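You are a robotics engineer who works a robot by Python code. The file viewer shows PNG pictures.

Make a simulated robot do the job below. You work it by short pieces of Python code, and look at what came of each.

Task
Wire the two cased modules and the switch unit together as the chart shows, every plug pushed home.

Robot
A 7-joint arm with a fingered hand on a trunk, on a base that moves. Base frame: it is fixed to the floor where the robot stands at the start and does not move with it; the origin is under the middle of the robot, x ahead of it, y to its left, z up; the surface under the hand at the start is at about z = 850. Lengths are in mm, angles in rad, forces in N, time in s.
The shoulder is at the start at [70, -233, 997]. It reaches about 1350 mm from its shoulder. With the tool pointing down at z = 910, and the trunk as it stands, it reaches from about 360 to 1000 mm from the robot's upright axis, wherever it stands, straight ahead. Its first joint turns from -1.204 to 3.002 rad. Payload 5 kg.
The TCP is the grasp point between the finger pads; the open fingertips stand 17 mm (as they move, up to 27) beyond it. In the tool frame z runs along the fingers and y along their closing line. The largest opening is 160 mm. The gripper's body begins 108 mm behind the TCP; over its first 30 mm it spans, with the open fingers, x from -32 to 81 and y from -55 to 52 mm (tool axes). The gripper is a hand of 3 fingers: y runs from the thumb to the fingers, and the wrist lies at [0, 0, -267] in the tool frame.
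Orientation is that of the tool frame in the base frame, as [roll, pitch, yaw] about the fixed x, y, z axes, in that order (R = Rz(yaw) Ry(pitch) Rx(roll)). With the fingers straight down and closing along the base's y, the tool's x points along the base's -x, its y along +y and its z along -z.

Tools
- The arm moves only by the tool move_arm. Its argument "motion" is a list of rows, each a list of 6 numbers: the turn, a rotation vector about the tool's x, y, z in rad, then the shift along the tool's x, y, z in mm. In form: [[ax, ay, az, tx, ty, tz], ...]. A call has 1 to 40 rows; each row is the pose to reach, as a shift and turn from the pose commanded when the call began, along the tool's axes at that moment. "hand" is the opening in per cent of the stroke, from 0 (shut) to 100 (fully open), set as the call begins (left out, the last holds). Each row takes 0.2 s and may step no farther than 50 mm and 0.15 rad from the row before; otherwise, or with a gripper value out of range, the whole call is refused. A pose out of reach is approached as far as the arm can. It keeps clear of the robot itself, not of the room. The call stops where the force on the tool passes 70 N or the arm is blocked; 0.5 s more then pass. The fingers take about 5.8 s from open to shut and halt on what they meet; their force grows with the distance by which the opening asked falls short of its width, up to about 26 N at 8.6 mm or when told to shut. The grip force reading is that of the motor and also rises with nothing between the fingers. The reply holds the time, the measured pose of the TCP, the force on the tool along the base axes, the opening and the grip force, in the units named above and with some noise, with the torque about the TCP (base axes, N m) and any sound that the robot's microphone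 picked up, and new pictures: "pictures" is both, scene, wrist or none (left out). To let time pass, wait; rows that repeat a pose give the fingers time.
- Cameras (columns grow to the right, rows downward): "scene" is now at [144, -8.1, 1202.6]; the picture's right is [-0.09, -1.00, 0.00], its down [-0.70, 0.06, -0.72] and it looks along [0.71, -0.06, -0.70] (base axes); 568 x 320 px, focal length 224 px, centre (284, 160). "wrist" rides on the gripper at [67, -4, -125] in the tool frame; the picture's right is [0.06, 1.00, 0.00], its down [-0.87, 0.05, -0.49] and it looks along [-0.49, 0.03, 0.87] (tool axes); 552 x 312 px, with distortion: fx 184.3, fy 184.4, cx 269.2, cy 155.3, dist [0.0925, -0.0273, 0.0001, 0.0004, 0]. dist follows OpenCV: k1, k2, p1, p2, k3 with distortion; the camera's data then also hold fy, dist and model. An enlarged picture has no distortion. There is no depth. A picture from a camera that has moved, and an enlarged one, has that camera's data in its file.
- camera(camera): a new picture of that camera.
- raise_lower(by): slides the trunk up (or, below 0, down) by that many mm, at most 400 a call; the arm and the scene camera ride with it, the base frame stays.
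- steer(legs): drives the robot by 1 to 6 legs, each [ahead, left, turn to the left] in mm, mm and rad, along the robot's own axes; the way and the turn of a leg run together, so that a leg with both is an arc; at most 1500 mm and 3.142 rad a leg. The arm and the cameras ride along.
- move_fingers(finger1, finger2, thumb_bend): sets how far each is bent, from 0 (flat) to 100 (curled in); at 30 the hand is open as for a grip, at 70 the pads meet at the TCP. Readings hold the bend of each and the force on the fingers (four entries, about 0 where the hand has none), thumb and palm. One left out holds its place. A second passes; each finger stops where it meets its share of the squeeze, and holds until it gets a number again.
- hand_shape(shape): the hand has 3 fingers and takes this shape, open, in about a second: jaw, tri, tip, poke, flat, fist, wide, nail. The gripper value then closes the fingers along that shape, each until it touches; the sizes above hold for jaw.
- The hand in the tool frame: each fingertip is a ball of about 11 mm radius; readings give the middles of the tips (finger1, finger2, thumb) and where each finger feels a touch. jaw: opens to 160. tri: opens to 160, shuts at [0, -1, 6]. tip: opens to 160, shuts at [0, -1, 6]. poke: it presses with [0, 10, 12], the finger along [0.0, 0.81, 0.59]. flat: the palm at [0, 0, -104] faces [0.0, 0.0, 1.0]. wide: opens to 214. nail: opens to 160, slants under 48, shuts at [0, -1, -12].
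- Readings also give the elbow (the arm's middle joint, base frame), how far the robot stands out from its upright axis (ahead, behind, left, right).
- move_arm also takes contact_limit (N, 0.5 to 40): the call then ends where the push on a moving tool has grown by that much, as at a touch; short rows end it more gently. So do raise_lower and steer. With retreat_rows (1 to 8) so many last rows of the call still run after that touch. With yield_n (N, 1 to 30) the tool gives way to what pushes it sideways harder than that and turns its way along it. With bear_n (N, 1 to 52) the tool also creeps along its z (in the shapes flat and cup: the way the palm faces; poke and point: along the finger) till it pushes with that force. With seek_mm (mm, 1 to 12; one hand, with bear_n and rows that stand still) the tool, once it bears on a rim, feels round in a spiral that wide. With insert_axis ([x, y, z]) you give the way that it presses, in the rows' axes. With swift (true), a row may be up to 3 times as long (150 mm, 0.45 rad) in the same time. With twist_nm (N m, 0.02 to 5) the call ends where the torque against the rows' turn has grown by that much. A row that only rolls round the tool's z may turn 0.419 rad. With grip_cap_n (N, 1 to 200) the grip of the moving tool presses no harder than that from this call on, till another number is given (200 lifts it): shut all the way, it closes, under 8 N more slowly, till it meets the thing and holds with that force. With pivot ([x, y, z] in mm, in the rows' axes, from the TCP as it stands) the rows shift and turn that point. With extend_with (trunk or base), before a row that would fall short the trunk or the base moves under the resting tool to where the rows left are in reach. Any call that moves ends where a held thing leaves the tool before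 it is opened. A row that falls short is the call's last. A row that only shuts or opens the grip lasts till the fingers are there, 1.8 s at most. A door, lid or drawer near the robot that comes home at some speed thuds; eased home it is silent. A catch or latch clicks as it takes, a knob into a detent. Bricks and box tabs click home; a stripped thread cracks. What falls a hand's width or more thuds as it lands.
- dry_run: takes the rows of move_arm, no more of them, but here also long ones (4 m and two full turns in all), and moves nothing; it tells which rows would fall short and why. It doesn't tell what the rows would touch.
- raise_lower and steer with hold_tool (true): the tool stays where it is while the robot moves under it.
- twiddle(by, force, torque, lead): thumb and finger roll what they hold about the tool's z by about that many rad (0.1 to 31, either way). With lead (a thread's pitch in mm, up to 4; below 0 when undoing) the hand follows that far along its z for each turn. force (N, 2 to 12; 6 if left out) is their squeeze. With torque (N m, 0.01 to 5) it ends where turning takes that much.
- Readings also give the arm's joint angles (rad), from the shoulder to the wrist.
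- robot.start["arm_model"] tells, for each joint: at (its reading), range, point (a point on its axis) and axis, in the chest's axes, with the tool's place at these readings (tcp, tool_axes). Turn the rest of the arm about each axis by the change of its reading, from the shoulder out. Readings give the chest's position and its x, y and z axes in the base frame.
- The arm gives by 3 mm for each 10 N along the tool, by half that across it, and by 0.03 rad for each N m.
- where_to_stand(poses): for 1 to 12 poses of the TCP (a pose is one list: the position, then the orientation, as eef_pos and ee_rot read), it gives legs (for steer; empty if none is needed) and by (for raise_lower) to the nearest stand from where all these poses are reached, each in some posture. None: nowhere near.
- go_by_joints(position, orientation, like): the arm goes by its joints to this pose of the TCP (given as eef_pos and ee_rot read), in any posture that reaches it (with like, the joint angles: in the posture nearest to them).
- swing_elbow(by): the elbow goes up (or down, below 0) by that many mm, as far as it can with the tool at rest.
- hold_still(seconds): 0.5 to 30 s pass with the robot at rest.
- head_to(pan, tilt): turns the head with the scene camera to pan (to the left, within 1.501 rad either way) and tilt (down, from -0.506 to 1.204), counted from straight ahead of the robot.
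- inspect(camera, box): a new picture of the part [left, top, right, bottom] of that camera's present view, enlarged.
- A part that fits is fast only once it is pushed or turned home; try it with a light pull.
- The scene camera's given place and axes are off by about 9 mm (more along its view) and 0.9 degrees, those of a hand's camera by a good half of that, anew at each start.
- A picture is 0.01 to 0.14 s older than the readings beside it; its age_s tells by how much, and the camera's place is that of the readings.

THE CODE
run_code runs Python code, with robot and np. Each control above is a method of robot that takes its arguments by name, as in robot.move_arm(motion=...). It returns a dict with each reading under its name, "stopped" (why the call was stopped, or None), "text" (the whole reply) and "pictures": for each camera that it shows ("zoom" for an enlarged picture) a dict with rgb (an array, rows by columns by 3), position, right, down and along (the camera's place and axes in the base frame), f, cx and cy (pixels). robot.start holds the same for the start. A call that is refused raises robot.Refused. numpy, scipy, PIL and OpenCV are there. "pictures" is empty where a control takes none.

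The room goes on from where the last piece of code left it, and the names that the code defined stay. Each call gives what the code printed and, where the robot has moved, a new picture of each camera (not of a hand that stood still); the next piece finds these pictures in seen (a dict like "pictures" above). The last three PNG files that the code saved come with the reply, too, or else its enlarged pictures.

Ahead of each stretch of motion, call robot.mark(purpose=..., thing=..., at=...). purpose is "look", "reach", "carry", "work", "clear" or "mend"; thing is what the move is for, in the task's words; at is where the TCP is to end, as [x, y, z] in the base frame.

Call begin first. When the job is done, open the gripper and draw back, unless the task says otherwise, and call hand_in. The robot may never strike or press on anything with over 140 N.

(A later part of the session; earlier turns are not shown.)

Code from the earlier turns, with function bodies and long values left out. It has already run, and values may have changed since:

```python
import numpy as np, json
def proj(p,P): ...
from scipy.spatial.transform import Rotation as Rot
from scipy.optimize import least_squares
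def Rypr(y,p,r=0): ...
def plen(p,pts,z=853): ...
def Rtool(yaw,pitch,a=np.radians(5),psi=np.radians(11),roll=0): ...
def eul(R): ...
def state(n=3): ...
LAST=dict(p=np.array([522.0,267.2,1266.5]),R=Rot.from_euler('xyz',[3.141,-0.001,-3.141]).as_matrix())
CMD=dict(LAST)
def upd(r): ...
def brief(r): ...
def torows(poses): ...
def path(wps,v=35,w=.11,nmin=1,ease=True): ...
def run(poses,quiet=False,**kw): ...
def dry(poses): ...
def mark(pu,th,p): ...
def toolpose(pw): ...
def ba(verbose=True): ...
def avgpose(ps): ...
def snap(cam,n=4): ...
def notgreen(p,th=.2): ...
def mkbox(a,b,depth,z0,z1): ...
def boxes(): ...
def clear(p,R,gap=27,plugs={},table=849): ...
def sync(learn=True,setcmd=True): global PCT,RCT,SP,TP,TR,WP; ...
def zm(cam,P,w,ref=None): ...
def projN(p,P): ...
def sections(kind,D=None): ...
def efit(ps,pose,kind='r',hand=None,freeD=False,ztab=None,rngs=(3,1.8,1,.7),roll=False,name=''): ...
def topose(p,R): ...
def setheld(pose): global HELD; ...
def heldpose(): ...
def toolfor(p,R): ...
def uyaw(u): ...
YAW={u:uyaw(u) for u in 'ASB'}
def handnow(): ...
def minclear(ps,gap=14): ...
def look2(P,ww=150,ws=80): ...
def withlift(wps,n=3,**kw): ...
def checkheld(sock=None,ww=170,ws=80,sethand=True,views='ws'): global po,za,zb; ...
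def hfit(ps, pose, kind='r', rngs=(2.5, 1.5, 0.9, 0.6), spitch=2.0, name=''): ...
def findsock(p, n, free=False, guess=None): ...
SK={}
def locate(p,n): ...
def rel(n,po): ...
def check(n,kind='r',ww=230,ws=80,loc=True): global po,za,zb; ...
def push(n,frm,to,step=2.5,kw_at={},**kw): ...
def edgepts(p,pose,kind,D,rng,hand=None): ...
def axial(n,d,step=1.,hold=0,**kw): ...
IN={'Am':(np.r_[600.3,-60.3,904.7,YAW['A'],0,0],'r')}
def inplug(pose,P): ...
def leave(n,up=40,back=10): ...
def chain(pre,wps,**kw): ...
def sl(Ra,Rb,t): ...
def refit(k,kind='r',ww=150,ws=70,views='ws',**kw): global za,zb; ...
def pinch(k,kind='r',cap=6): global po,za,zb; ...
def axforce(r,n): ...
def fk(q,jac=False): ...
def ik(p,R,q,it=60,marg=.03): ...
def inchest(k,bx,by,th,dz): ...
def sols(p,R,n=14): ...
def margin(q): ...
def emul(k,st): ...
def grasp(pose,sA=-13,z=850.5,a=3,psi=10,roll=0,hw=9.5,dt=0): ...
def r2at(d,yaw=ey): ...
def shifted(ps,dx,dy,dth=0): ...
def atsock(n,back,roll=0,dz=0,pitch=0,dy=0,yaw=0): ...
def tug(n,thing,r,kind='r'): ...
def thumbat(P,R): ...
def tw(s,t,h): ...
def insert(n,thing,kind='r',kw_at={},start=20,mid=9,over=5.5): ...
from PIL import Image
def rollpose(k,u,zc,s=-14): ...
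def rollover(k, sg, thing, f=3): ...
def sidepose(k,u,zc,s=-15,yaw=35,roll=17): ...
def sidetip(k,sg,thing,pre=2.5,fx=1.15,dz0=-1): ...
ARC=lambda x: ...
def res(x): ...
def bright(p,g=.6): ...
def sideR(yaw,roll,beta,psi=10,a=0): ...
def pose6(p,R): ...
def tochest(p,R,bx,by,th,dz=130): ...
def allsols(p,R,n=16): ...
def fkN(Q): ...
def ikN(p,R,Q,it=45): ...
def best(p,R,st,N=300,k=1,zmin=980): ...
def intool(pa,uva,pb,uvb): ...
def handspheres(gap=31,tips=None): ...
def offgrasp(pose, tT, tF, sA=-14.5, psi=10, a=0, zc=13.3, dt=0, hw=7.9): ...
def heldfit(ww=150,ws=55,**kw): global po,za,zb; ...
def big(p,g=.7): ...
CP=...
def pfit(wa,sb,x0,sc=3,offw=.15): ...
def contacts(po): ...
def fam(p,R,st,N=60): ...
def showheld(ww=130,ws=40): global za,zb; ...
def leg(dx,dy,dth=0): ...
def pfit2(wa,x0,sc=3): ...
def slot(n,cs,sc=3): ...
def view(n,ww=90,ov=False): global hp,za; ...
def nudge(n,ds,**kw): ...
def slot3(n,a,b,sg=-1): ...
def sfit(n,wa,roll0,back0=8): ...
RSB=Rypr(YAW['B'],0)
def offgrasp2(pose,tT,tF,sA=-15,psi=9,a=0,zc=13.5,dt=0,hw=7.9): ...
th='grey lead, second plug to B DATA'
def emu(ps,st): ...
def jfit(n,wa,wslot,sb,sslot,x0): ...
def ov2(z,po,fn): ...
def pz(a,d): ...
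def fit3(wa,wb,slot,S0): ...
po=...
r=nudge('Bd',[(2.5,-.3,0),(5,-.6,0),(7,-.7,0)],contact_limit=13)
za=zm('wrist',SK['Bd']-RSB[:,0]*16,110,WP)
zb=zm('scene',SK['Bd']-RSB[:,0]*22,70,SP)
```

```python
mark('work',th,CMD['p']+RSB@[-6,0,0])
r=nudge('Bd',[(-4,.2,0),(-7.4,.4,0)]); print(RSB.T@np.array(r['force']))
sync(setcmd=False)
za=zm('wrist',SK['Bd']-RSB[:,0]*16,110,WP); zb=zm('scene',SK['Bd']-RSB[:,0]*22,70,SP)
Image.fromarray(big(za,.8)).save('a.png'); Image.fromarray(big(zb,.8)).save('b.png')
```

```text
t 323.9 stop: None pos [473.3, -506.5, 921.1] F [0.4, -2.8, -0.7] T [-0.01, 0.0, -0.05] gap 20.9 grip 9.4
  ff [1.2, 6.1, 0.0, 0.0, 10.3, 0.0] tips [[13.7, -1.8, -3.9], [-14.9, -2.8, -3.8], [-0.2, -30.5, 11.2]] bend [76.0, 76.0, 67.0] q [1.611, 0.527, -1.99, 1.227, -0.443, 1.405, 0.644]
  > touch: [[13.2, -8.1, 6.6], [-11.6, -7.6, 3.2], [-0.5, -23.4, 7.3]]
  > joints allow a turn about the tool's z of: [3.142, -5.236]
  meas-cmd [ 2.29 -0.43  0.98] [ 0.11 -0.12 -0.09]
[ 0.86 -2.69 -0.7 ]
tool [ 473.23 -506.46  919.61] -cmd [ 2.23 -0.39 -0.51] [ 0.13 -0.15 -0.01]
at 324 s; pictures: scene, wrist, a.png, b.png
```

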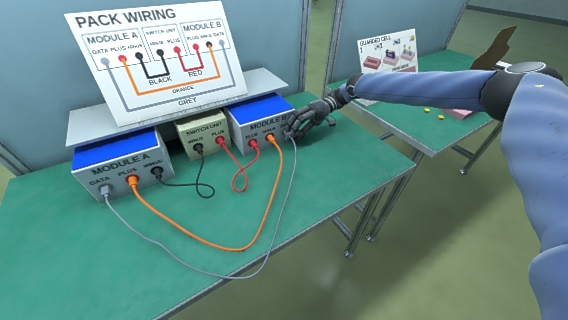

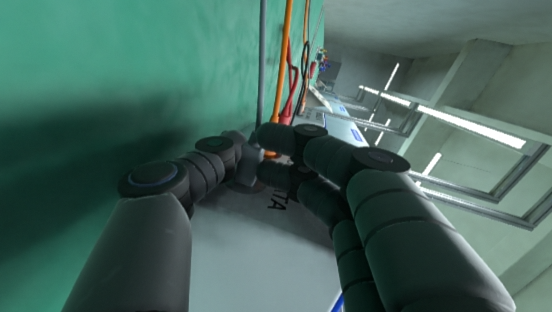

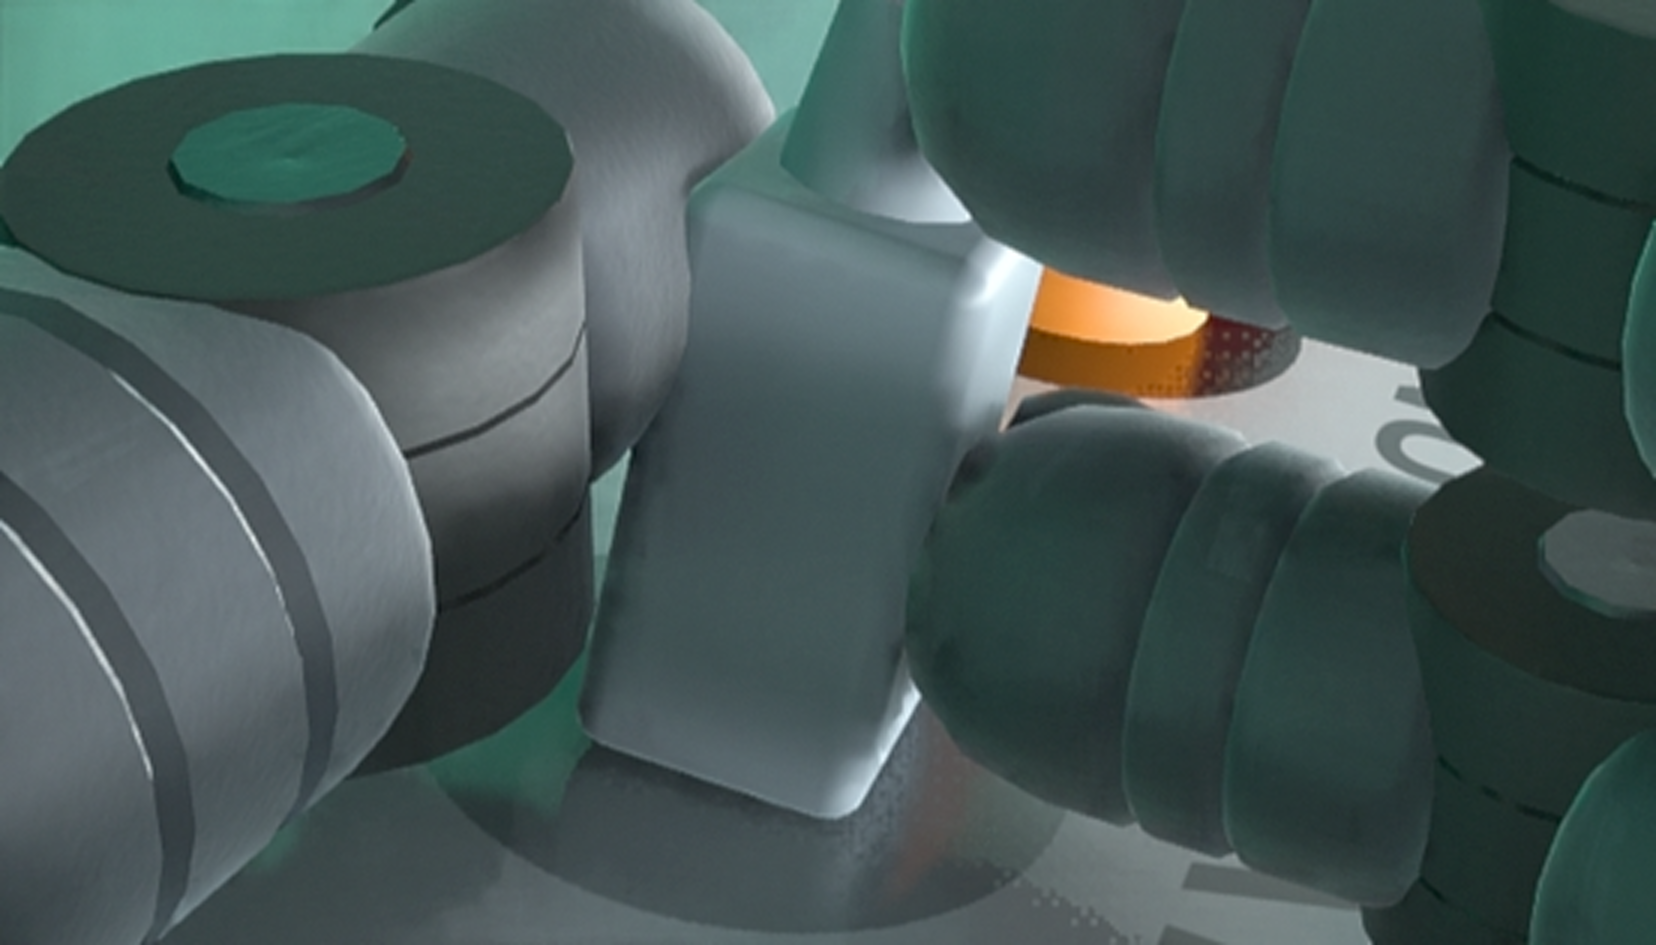

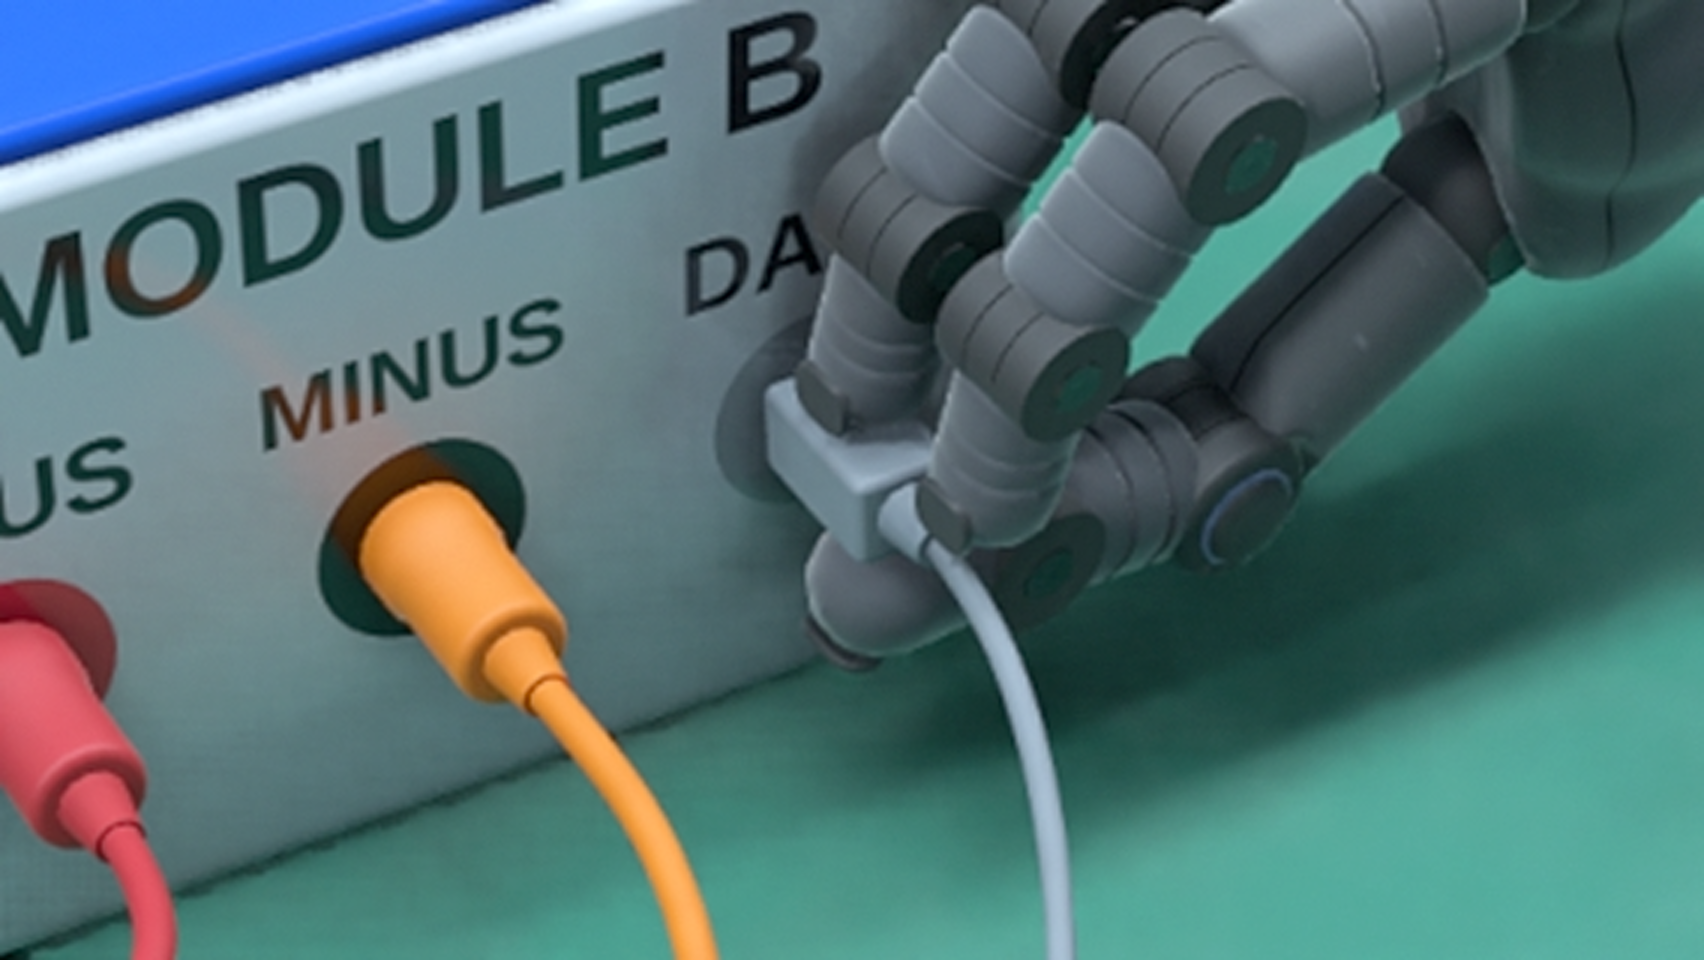

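```python
r=nudge('Bd',[(-1.6,-.5,0)]); print(RSB.T@np.array(r['force']))
sync(setcmd=False)
za=zm('wrist',SK['Bd']-RSB[:,0]*16,110,WP); zb=zm('scene',SK['Bd']-RSB[:,0]*22,70,SP)
Image.fromarray(big(za,.8)).save('a.png'); Image.fromarray(big(zb,.8)).save('b.png')
```

```text
t 324.7 stop: None pos [470.7, -506.4, 922.0] F [8.0, -1.5, -0.1] T [-0.04, -0.1, 0.04] gap 20.6 grip 9.8
  ff [4.8, 4.0, 0.1, 0.0, 11.3, 0.0] tips [[13.7, -1.8, -3.9], [-14.9, -2.8, -3.8], [-0.2, -30.5, 11.2]] bend [76.0, 76.0, 67.0] q [1.613, 0.532, -1.988, 1.236, -0.443, 1.401, 0.642]
  > touch: [[12.2, -7.7, 7.4], [-10.8, -8.5, 3.4], [-1.3, -23.0, 6.0]]
  > joints allow a turn about the tool's z of: [3.142, -5.236]
  meas-cmd [ 1.35 -0.1   1.88] [-0.02 -0.4   0.01]
[ 8.14 -0.15 -0.1 ]
tool [ 471.36 -506.4   921.31] -cmd [ 2.01 -0.1   1.19] [ 0.09 -0.36 -0.09]
at 325 s; pictures: scene, wrist, a.png, b.png
```

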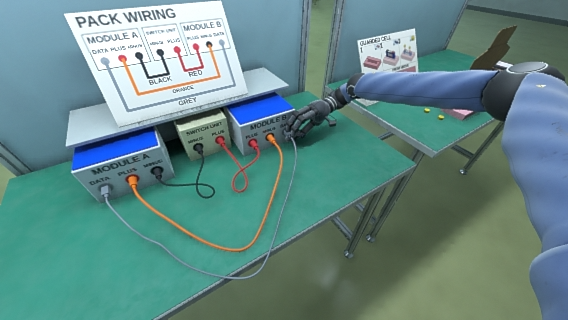

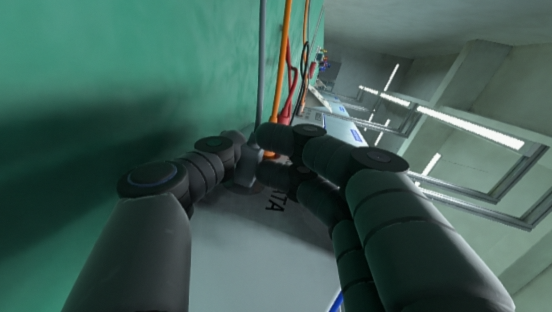

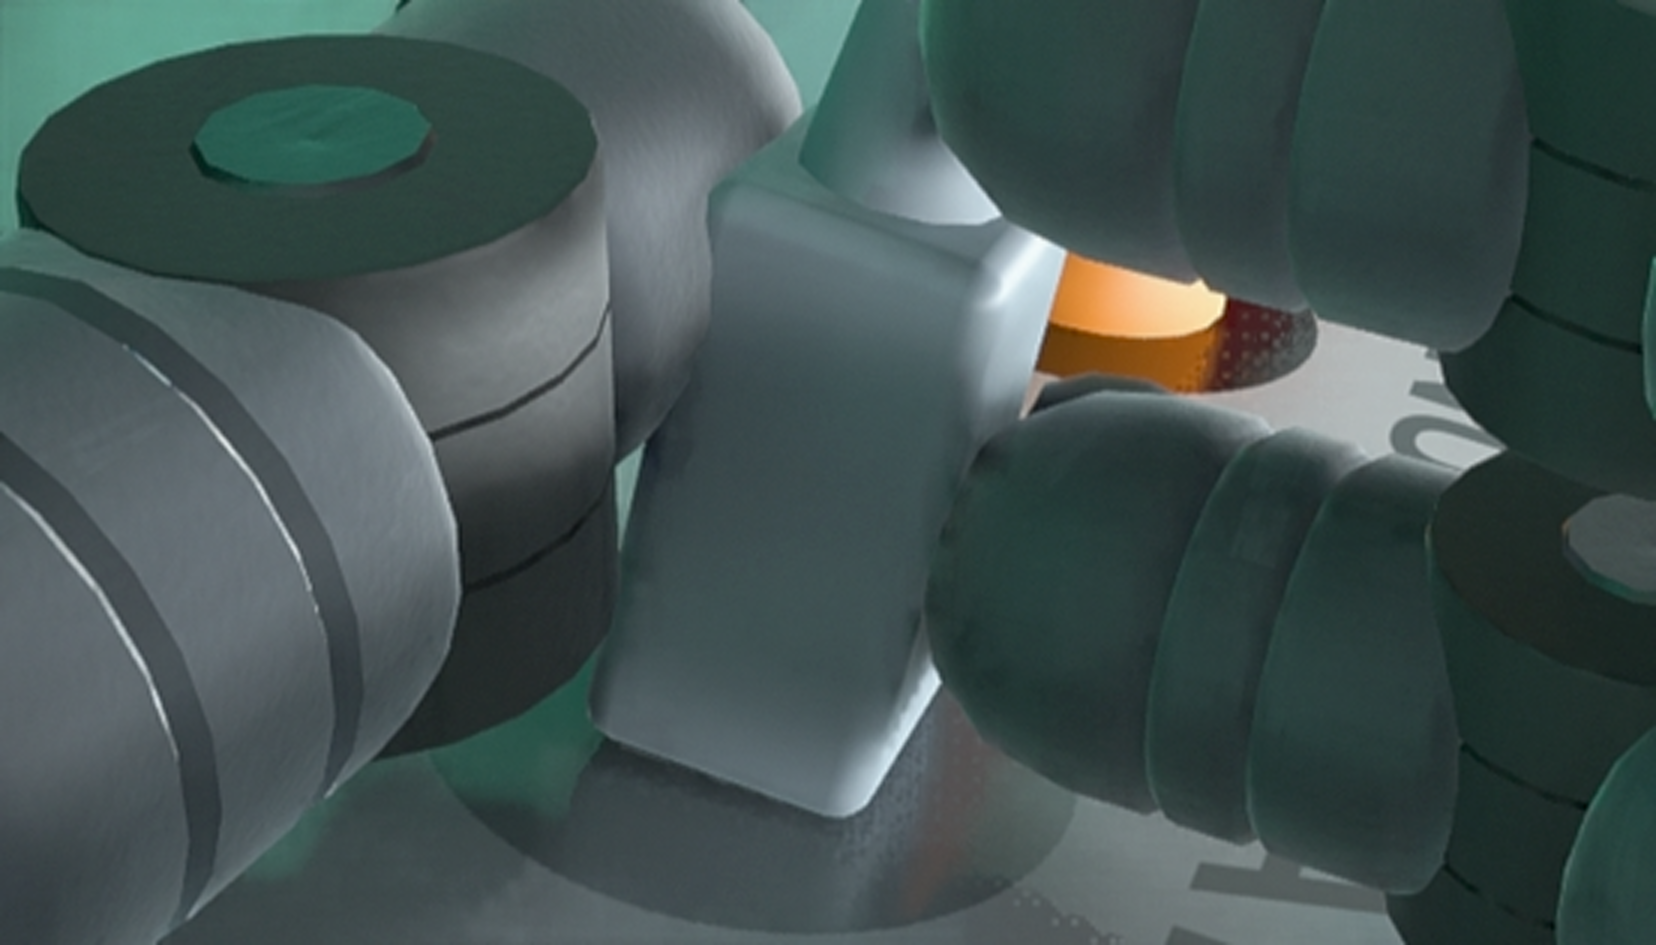

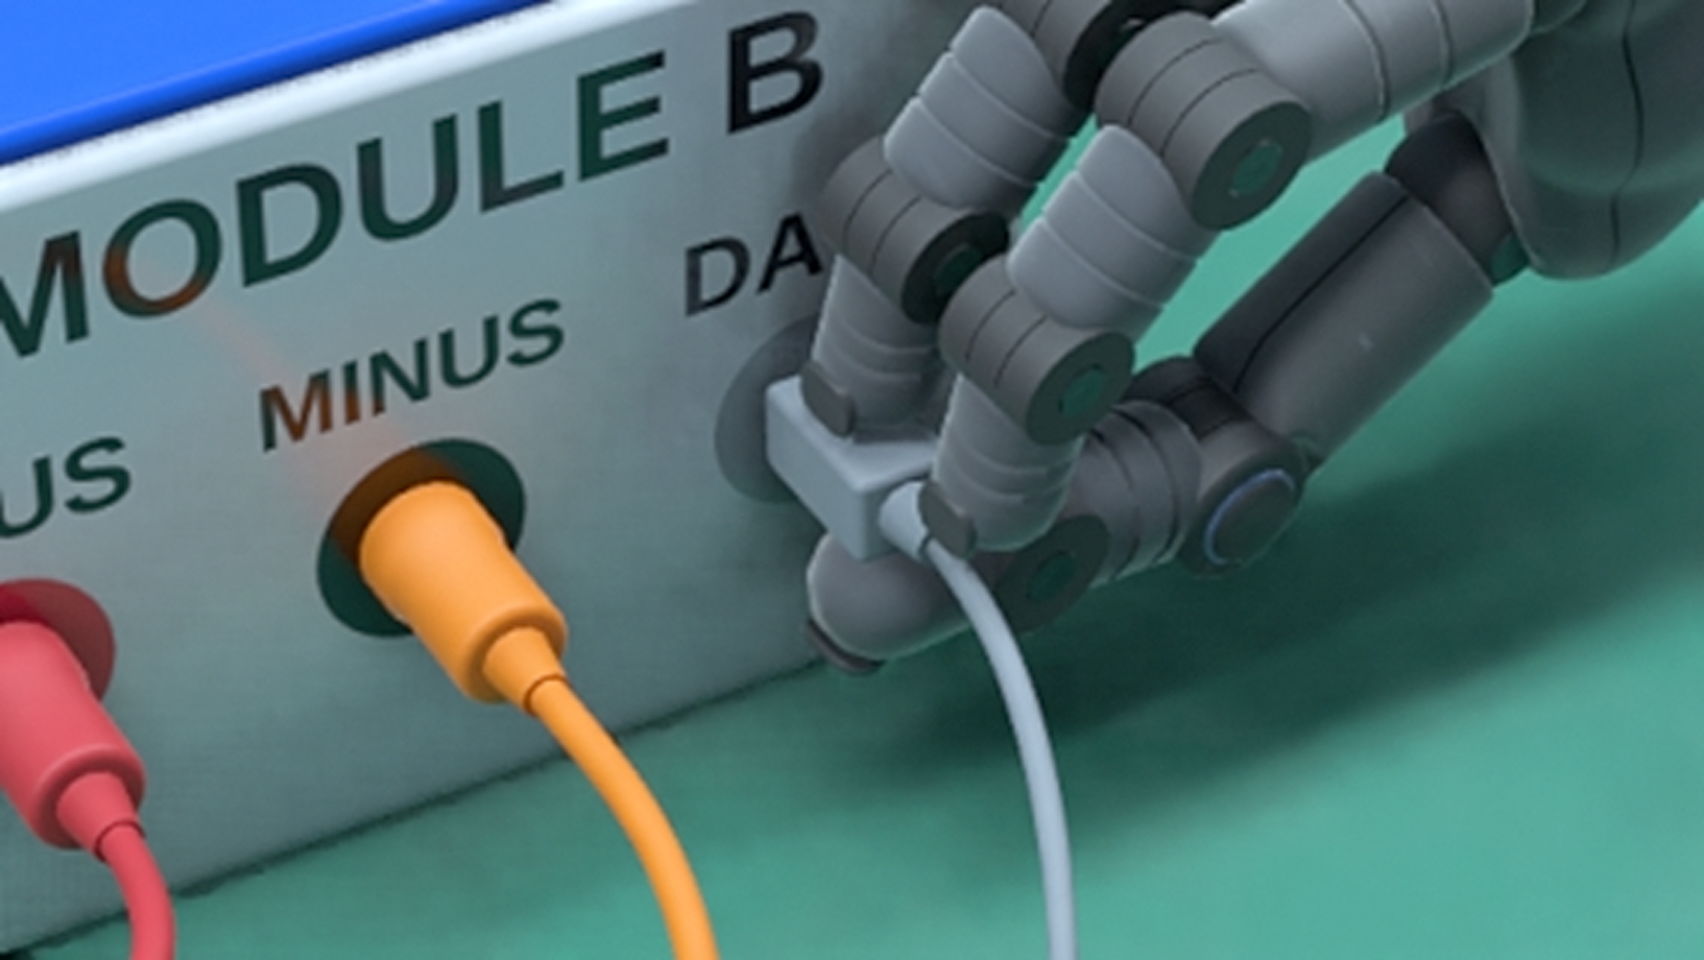

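```python
mark('clear',th,CMD['p'])
r=robot.move_fingers(finger1=70,finger2=70,thumb_bend=55); upd(r); brief(r)
sync(); TIPS=[list(t) for t in LAST['r']['fingertips']]
IN['Bd']=(np.r_[503.3,-512.5,904.3,YAW['B'],0,np.pi/2],'g')
print({k:(v[0].round(2),v[1]) for k,v in IN.items()})
for d in ([0,0,0],[-1,-8,0],[-2,-16,0],[-4,-24,0],[-7,-32,1],[-10,-45,6],[-25,-60,25]):
    print(d,clear(TP+RSB@np.array(d,float),TR,plugs=IN,table=850))
```

```text
t 325.9 stop: None pos [469.6, -506.2, 922.3] F [0.0, 0.0, -0.5] T [-0.02, -0.02, 0.03] gap 40.9 grip 0.0
  ff [0.0, 0.0, 0.0, 0.0, 0.0, 0.0] tips [[15.4, 11.4, 6.5], [-15.0, 10.7, 6.5], [-0.6, -43.4, 4.3]] bend [70.0, 70.0, 55.0] q [1.613, 0.532, -1.988, 1.236, -0.443, 1.401, 0.644]
  > mean force: [1.47, -0.2, 0.08]
  meas-cmd [0.25 0.1  2.18] [ 0.11 -0.18 -0.03]
tool [ 469.57 -505.1   921.54] -cmd [0.23 1.19 1.42] [ 0.11 -0.1   0.05]
{'Am': (array([600.3 , -60.3 , 904.7 ,  -0.15,   0.  ,   0.  ]), 'r'), 'Sm': (array([ 627.8 , -210.3 ,  904.  ,   -0.14,    0.  ,    0.  ]), 'r'), 'Sp': (array([ 616.5 , -289.3 ,  904.  ,   -0.14,    0.  ,    0.  ]), 'r'), 'Bp': (array([ 526.  , -373.  ,  904.  ,   -0.17,    0.  ,    0.  ]), 'r'), 'Ap': (array([611.3 ,   8.5 , 904.6 ,  -0.15,   0.  ,   0.  ]), 'r'), 'Bm': (array([ 514.5 , -442.3 ,  904.3 ,   -0.17,    0.  ,    0.  ]), 'r'), 'Ad': (array([622.52,  77.74, 906.38,  -0.15,   0.  ,  -1.57]), 'g'), 'Bd': (array([ 503.3 , -512.5 ,  904.3 ,   -0.17,    0.  ,    1.57]), 'g')}
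[0, 0, 0] {'B': (9.2, 1), 'Bm': [45.7, 41.1, 59.8], 'Bd': [12.9, 9.3, 6.1], 'table': [67.4, 70.8, 4.2]}
[-1, -8, 0] {'B': (11.4, 1), 'Bm': [53.1, 48.4, 67.4], 'Bd': [11.5, 8.6, 7.2], 'table': [67.4, 70.8, 4.2]}
[-2, -16, 0] {'B': (12.6, 1), 'Bm': [60.6, 55.8, 74.9], 'Bd': [12.7, 8.6, 11.0], 'table': [67.4, 70.8, 4.2]}
[-4, -24, 0] {'B': (14.6, 1), 'Bd': [16.5, 9.1, 16.6], 'table': [67.4, 70.8, 4.2]}
[-7, -32, 1] {'B': (17.6, 1), 'Bd': [21.9, 12.9, 22.8], 'table': [68.4, 71.8, 5.2]}
[-10, -45, 6] {'B': (20.6, 1), 'Bd': [33.6, 24.7, 33.2], 'table': [73.4, 76.8, 10.2]}
[-25, -60, 25] {'B': (36.3, 1), 'Bd': [61.5, 50.1, 46.6], 'table': [92.4, 95.8, 29.2]}
at 326 s; pictures: scene, wrist
```

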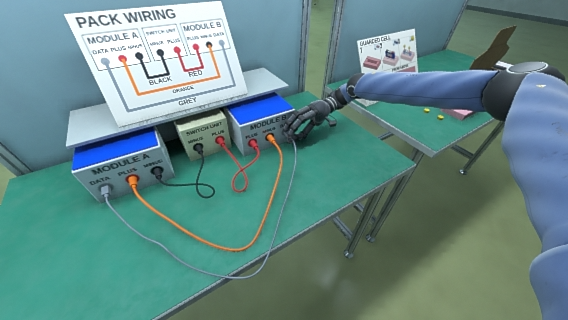

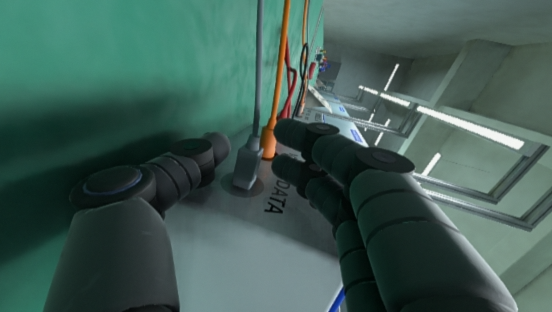

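```python
p0,R0=CMD['p'].copy(),CMD['R'].copy()
Rend=Rot.from_rotvec(RSB[:,0]*np.radians(-15)).as_matrix()@Rypr(np.radians(-15),0)@R0
print(Rend)
w1=[(p0+RSB@[-3,-20,1],R0),(p0+RSB@[-8,-42,6],R0),(p0+RSB@[-18,-62,28],R0)]
w2=[(p0+RSB@[-85,-80,170],Rend)]
P1=path(w1,v=20); dry(P1); dry(path(w1+w2,v=25))
```

```text
[[-0.95  0.    0.31]
 [ 0.26  0.54  0.8 ]
 [-0.17  0.84 -0.51]]
5 rows; every row is in reach
fingertips at the last pose, as now bent (base frame): [[425.0, -554.0, 957.0], [455.0, -557.0, 961.0], [446.0, -572.0, 908.0]]
12 rows; every row is in reach
fingertips at the last pose, as now bent (base frame): [[360.0, -555.0, 1095.0], [388.0, -564.0, 1101.0], [373.0, -590.0, 1054.0]]
at 326 s; pictures: scene, wrist
```

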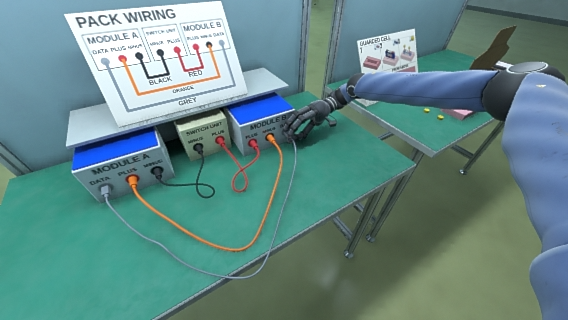

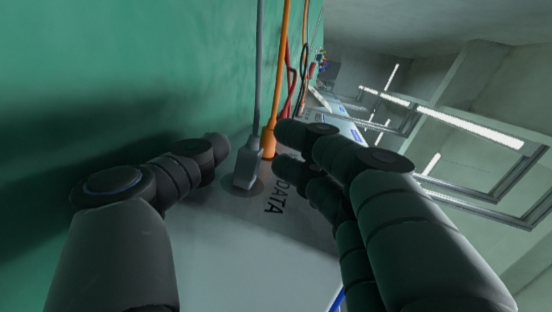

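```python
pend=p0+RSB@[-95,-80,180]
mark('clear',th,pend)
r=run(P1)
if not r['stopped'] and np.linalg.norm(r['force'])<3:
    r=run(path([(pend,R0)],v=14),hand=100)
print(r['finger_gap'])
```

```text
t 327.3 stop: None pos [442.1, -564.3, 951.2] F [0.8, -0.5, 0.0] T [-0.02, -0.01, -0.03] gap 40.0 grip 0.1
  ff [0.1, 0.0, 0.0, 0.1, 0.0, 0.0] tips [[15.4, 11.4, 6.5], [-14.8, 11.3, 6.2], [0.1, -41.8, 5.7]] bend [70.0, 70.0, 55.0] q [1.674, 0.567, -2.058, 1.194, -0.449, 1.506, 0.616]
  > joints allow a turn about the tool's z of: [3.491, -5.585]
  meas-cmd [ 0.61 -1.07  1.66] [-0.   -0.08 -0.08]
t 330.8 stop: None pos [362.5, -569.4, 1103.8] F [-1.0, 0.2, -0.3] T [0.01, 0.01, -0.01] gap 159.2 grip 0.1
  ff [0.0, 0.0, 0.0, 0.0, 0.1, 0.0] tips [[15.1, 90.7, 6.2], [-14.9, 90.6, 6.1], [1.2, -91.8, 5.0]] bend [30.0, 30.0, 30.0] q [1.857, 0.745, -1.997, 1.417, -0.56, 1.51, 0.686]
  > joints allow a turn about the tool's z of: [3.142, -5.411]
  meas-cmd [-0.06 -1.26  2.26] [-0.   -0.08 -0.08]
159.2
at 331 s; pictures: scene, wrist
```

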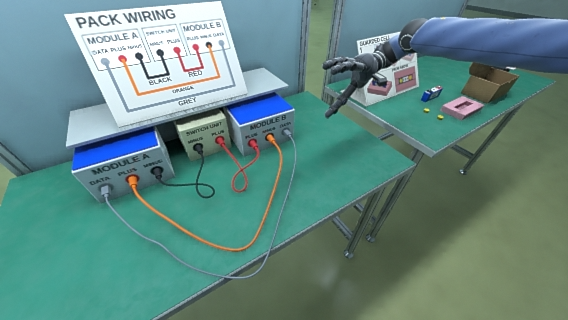

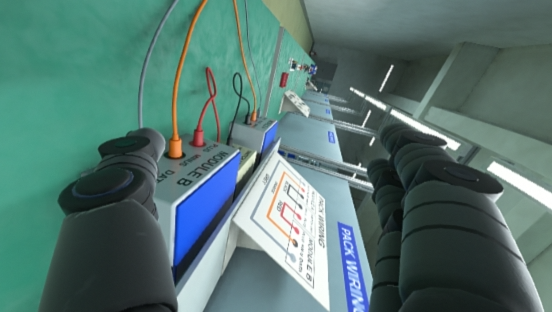

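```python
for fn,box in (('a.png',[60,0,320,290]),('b.png',[80,150,180,206]),('c.png',[185,105,305,173])):
    z=robot.inspect(camera='scene',box=box)['pictures']['zoom']
    Image.fromarray(big(z,.85)).save(fn)
```

```text
at 331 s; pictures: a.png, b.png, c.png
```

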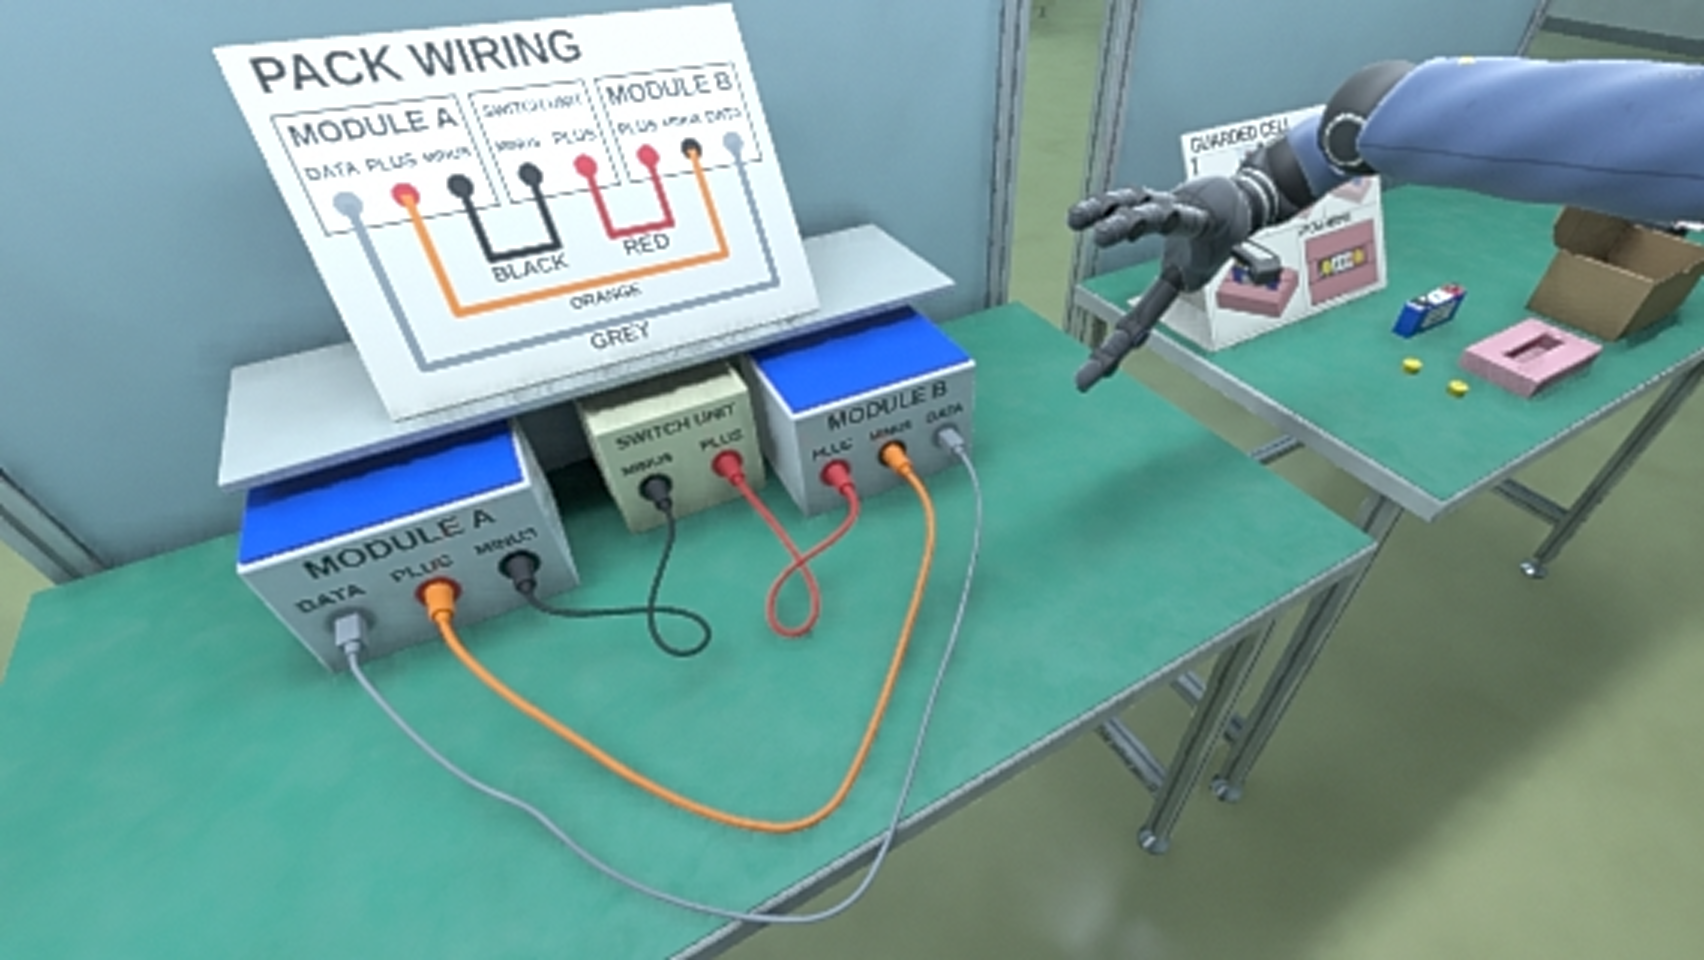

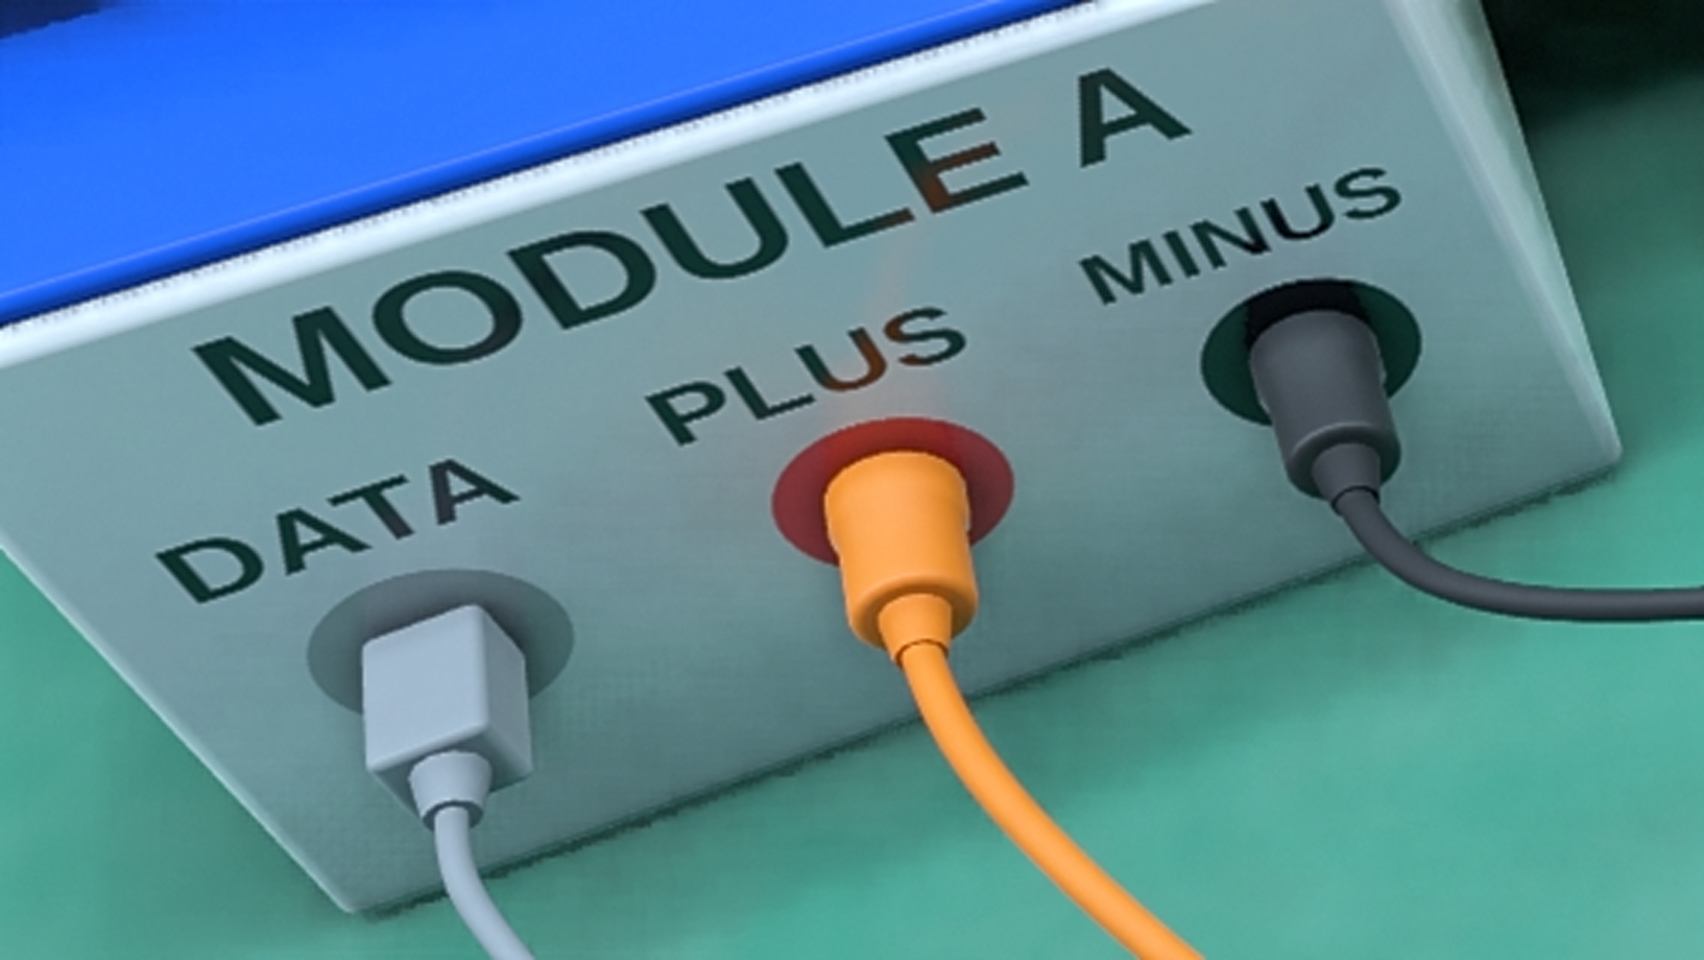

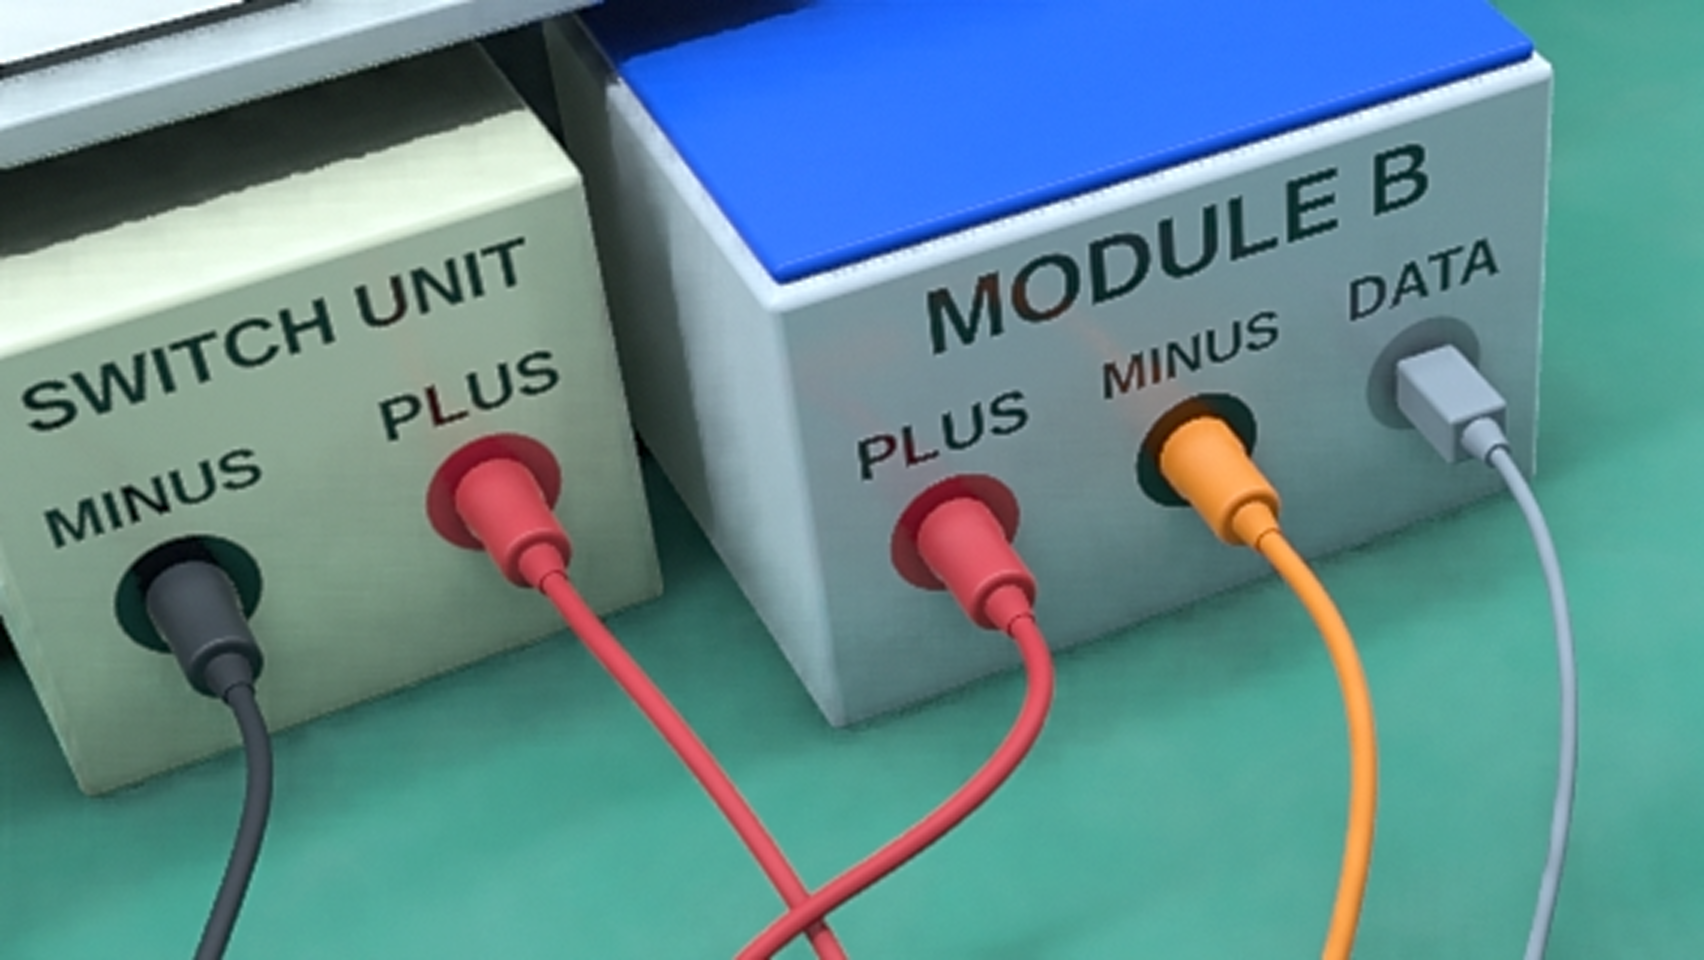

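Request:
hand_in()

```text
Handed in.
```

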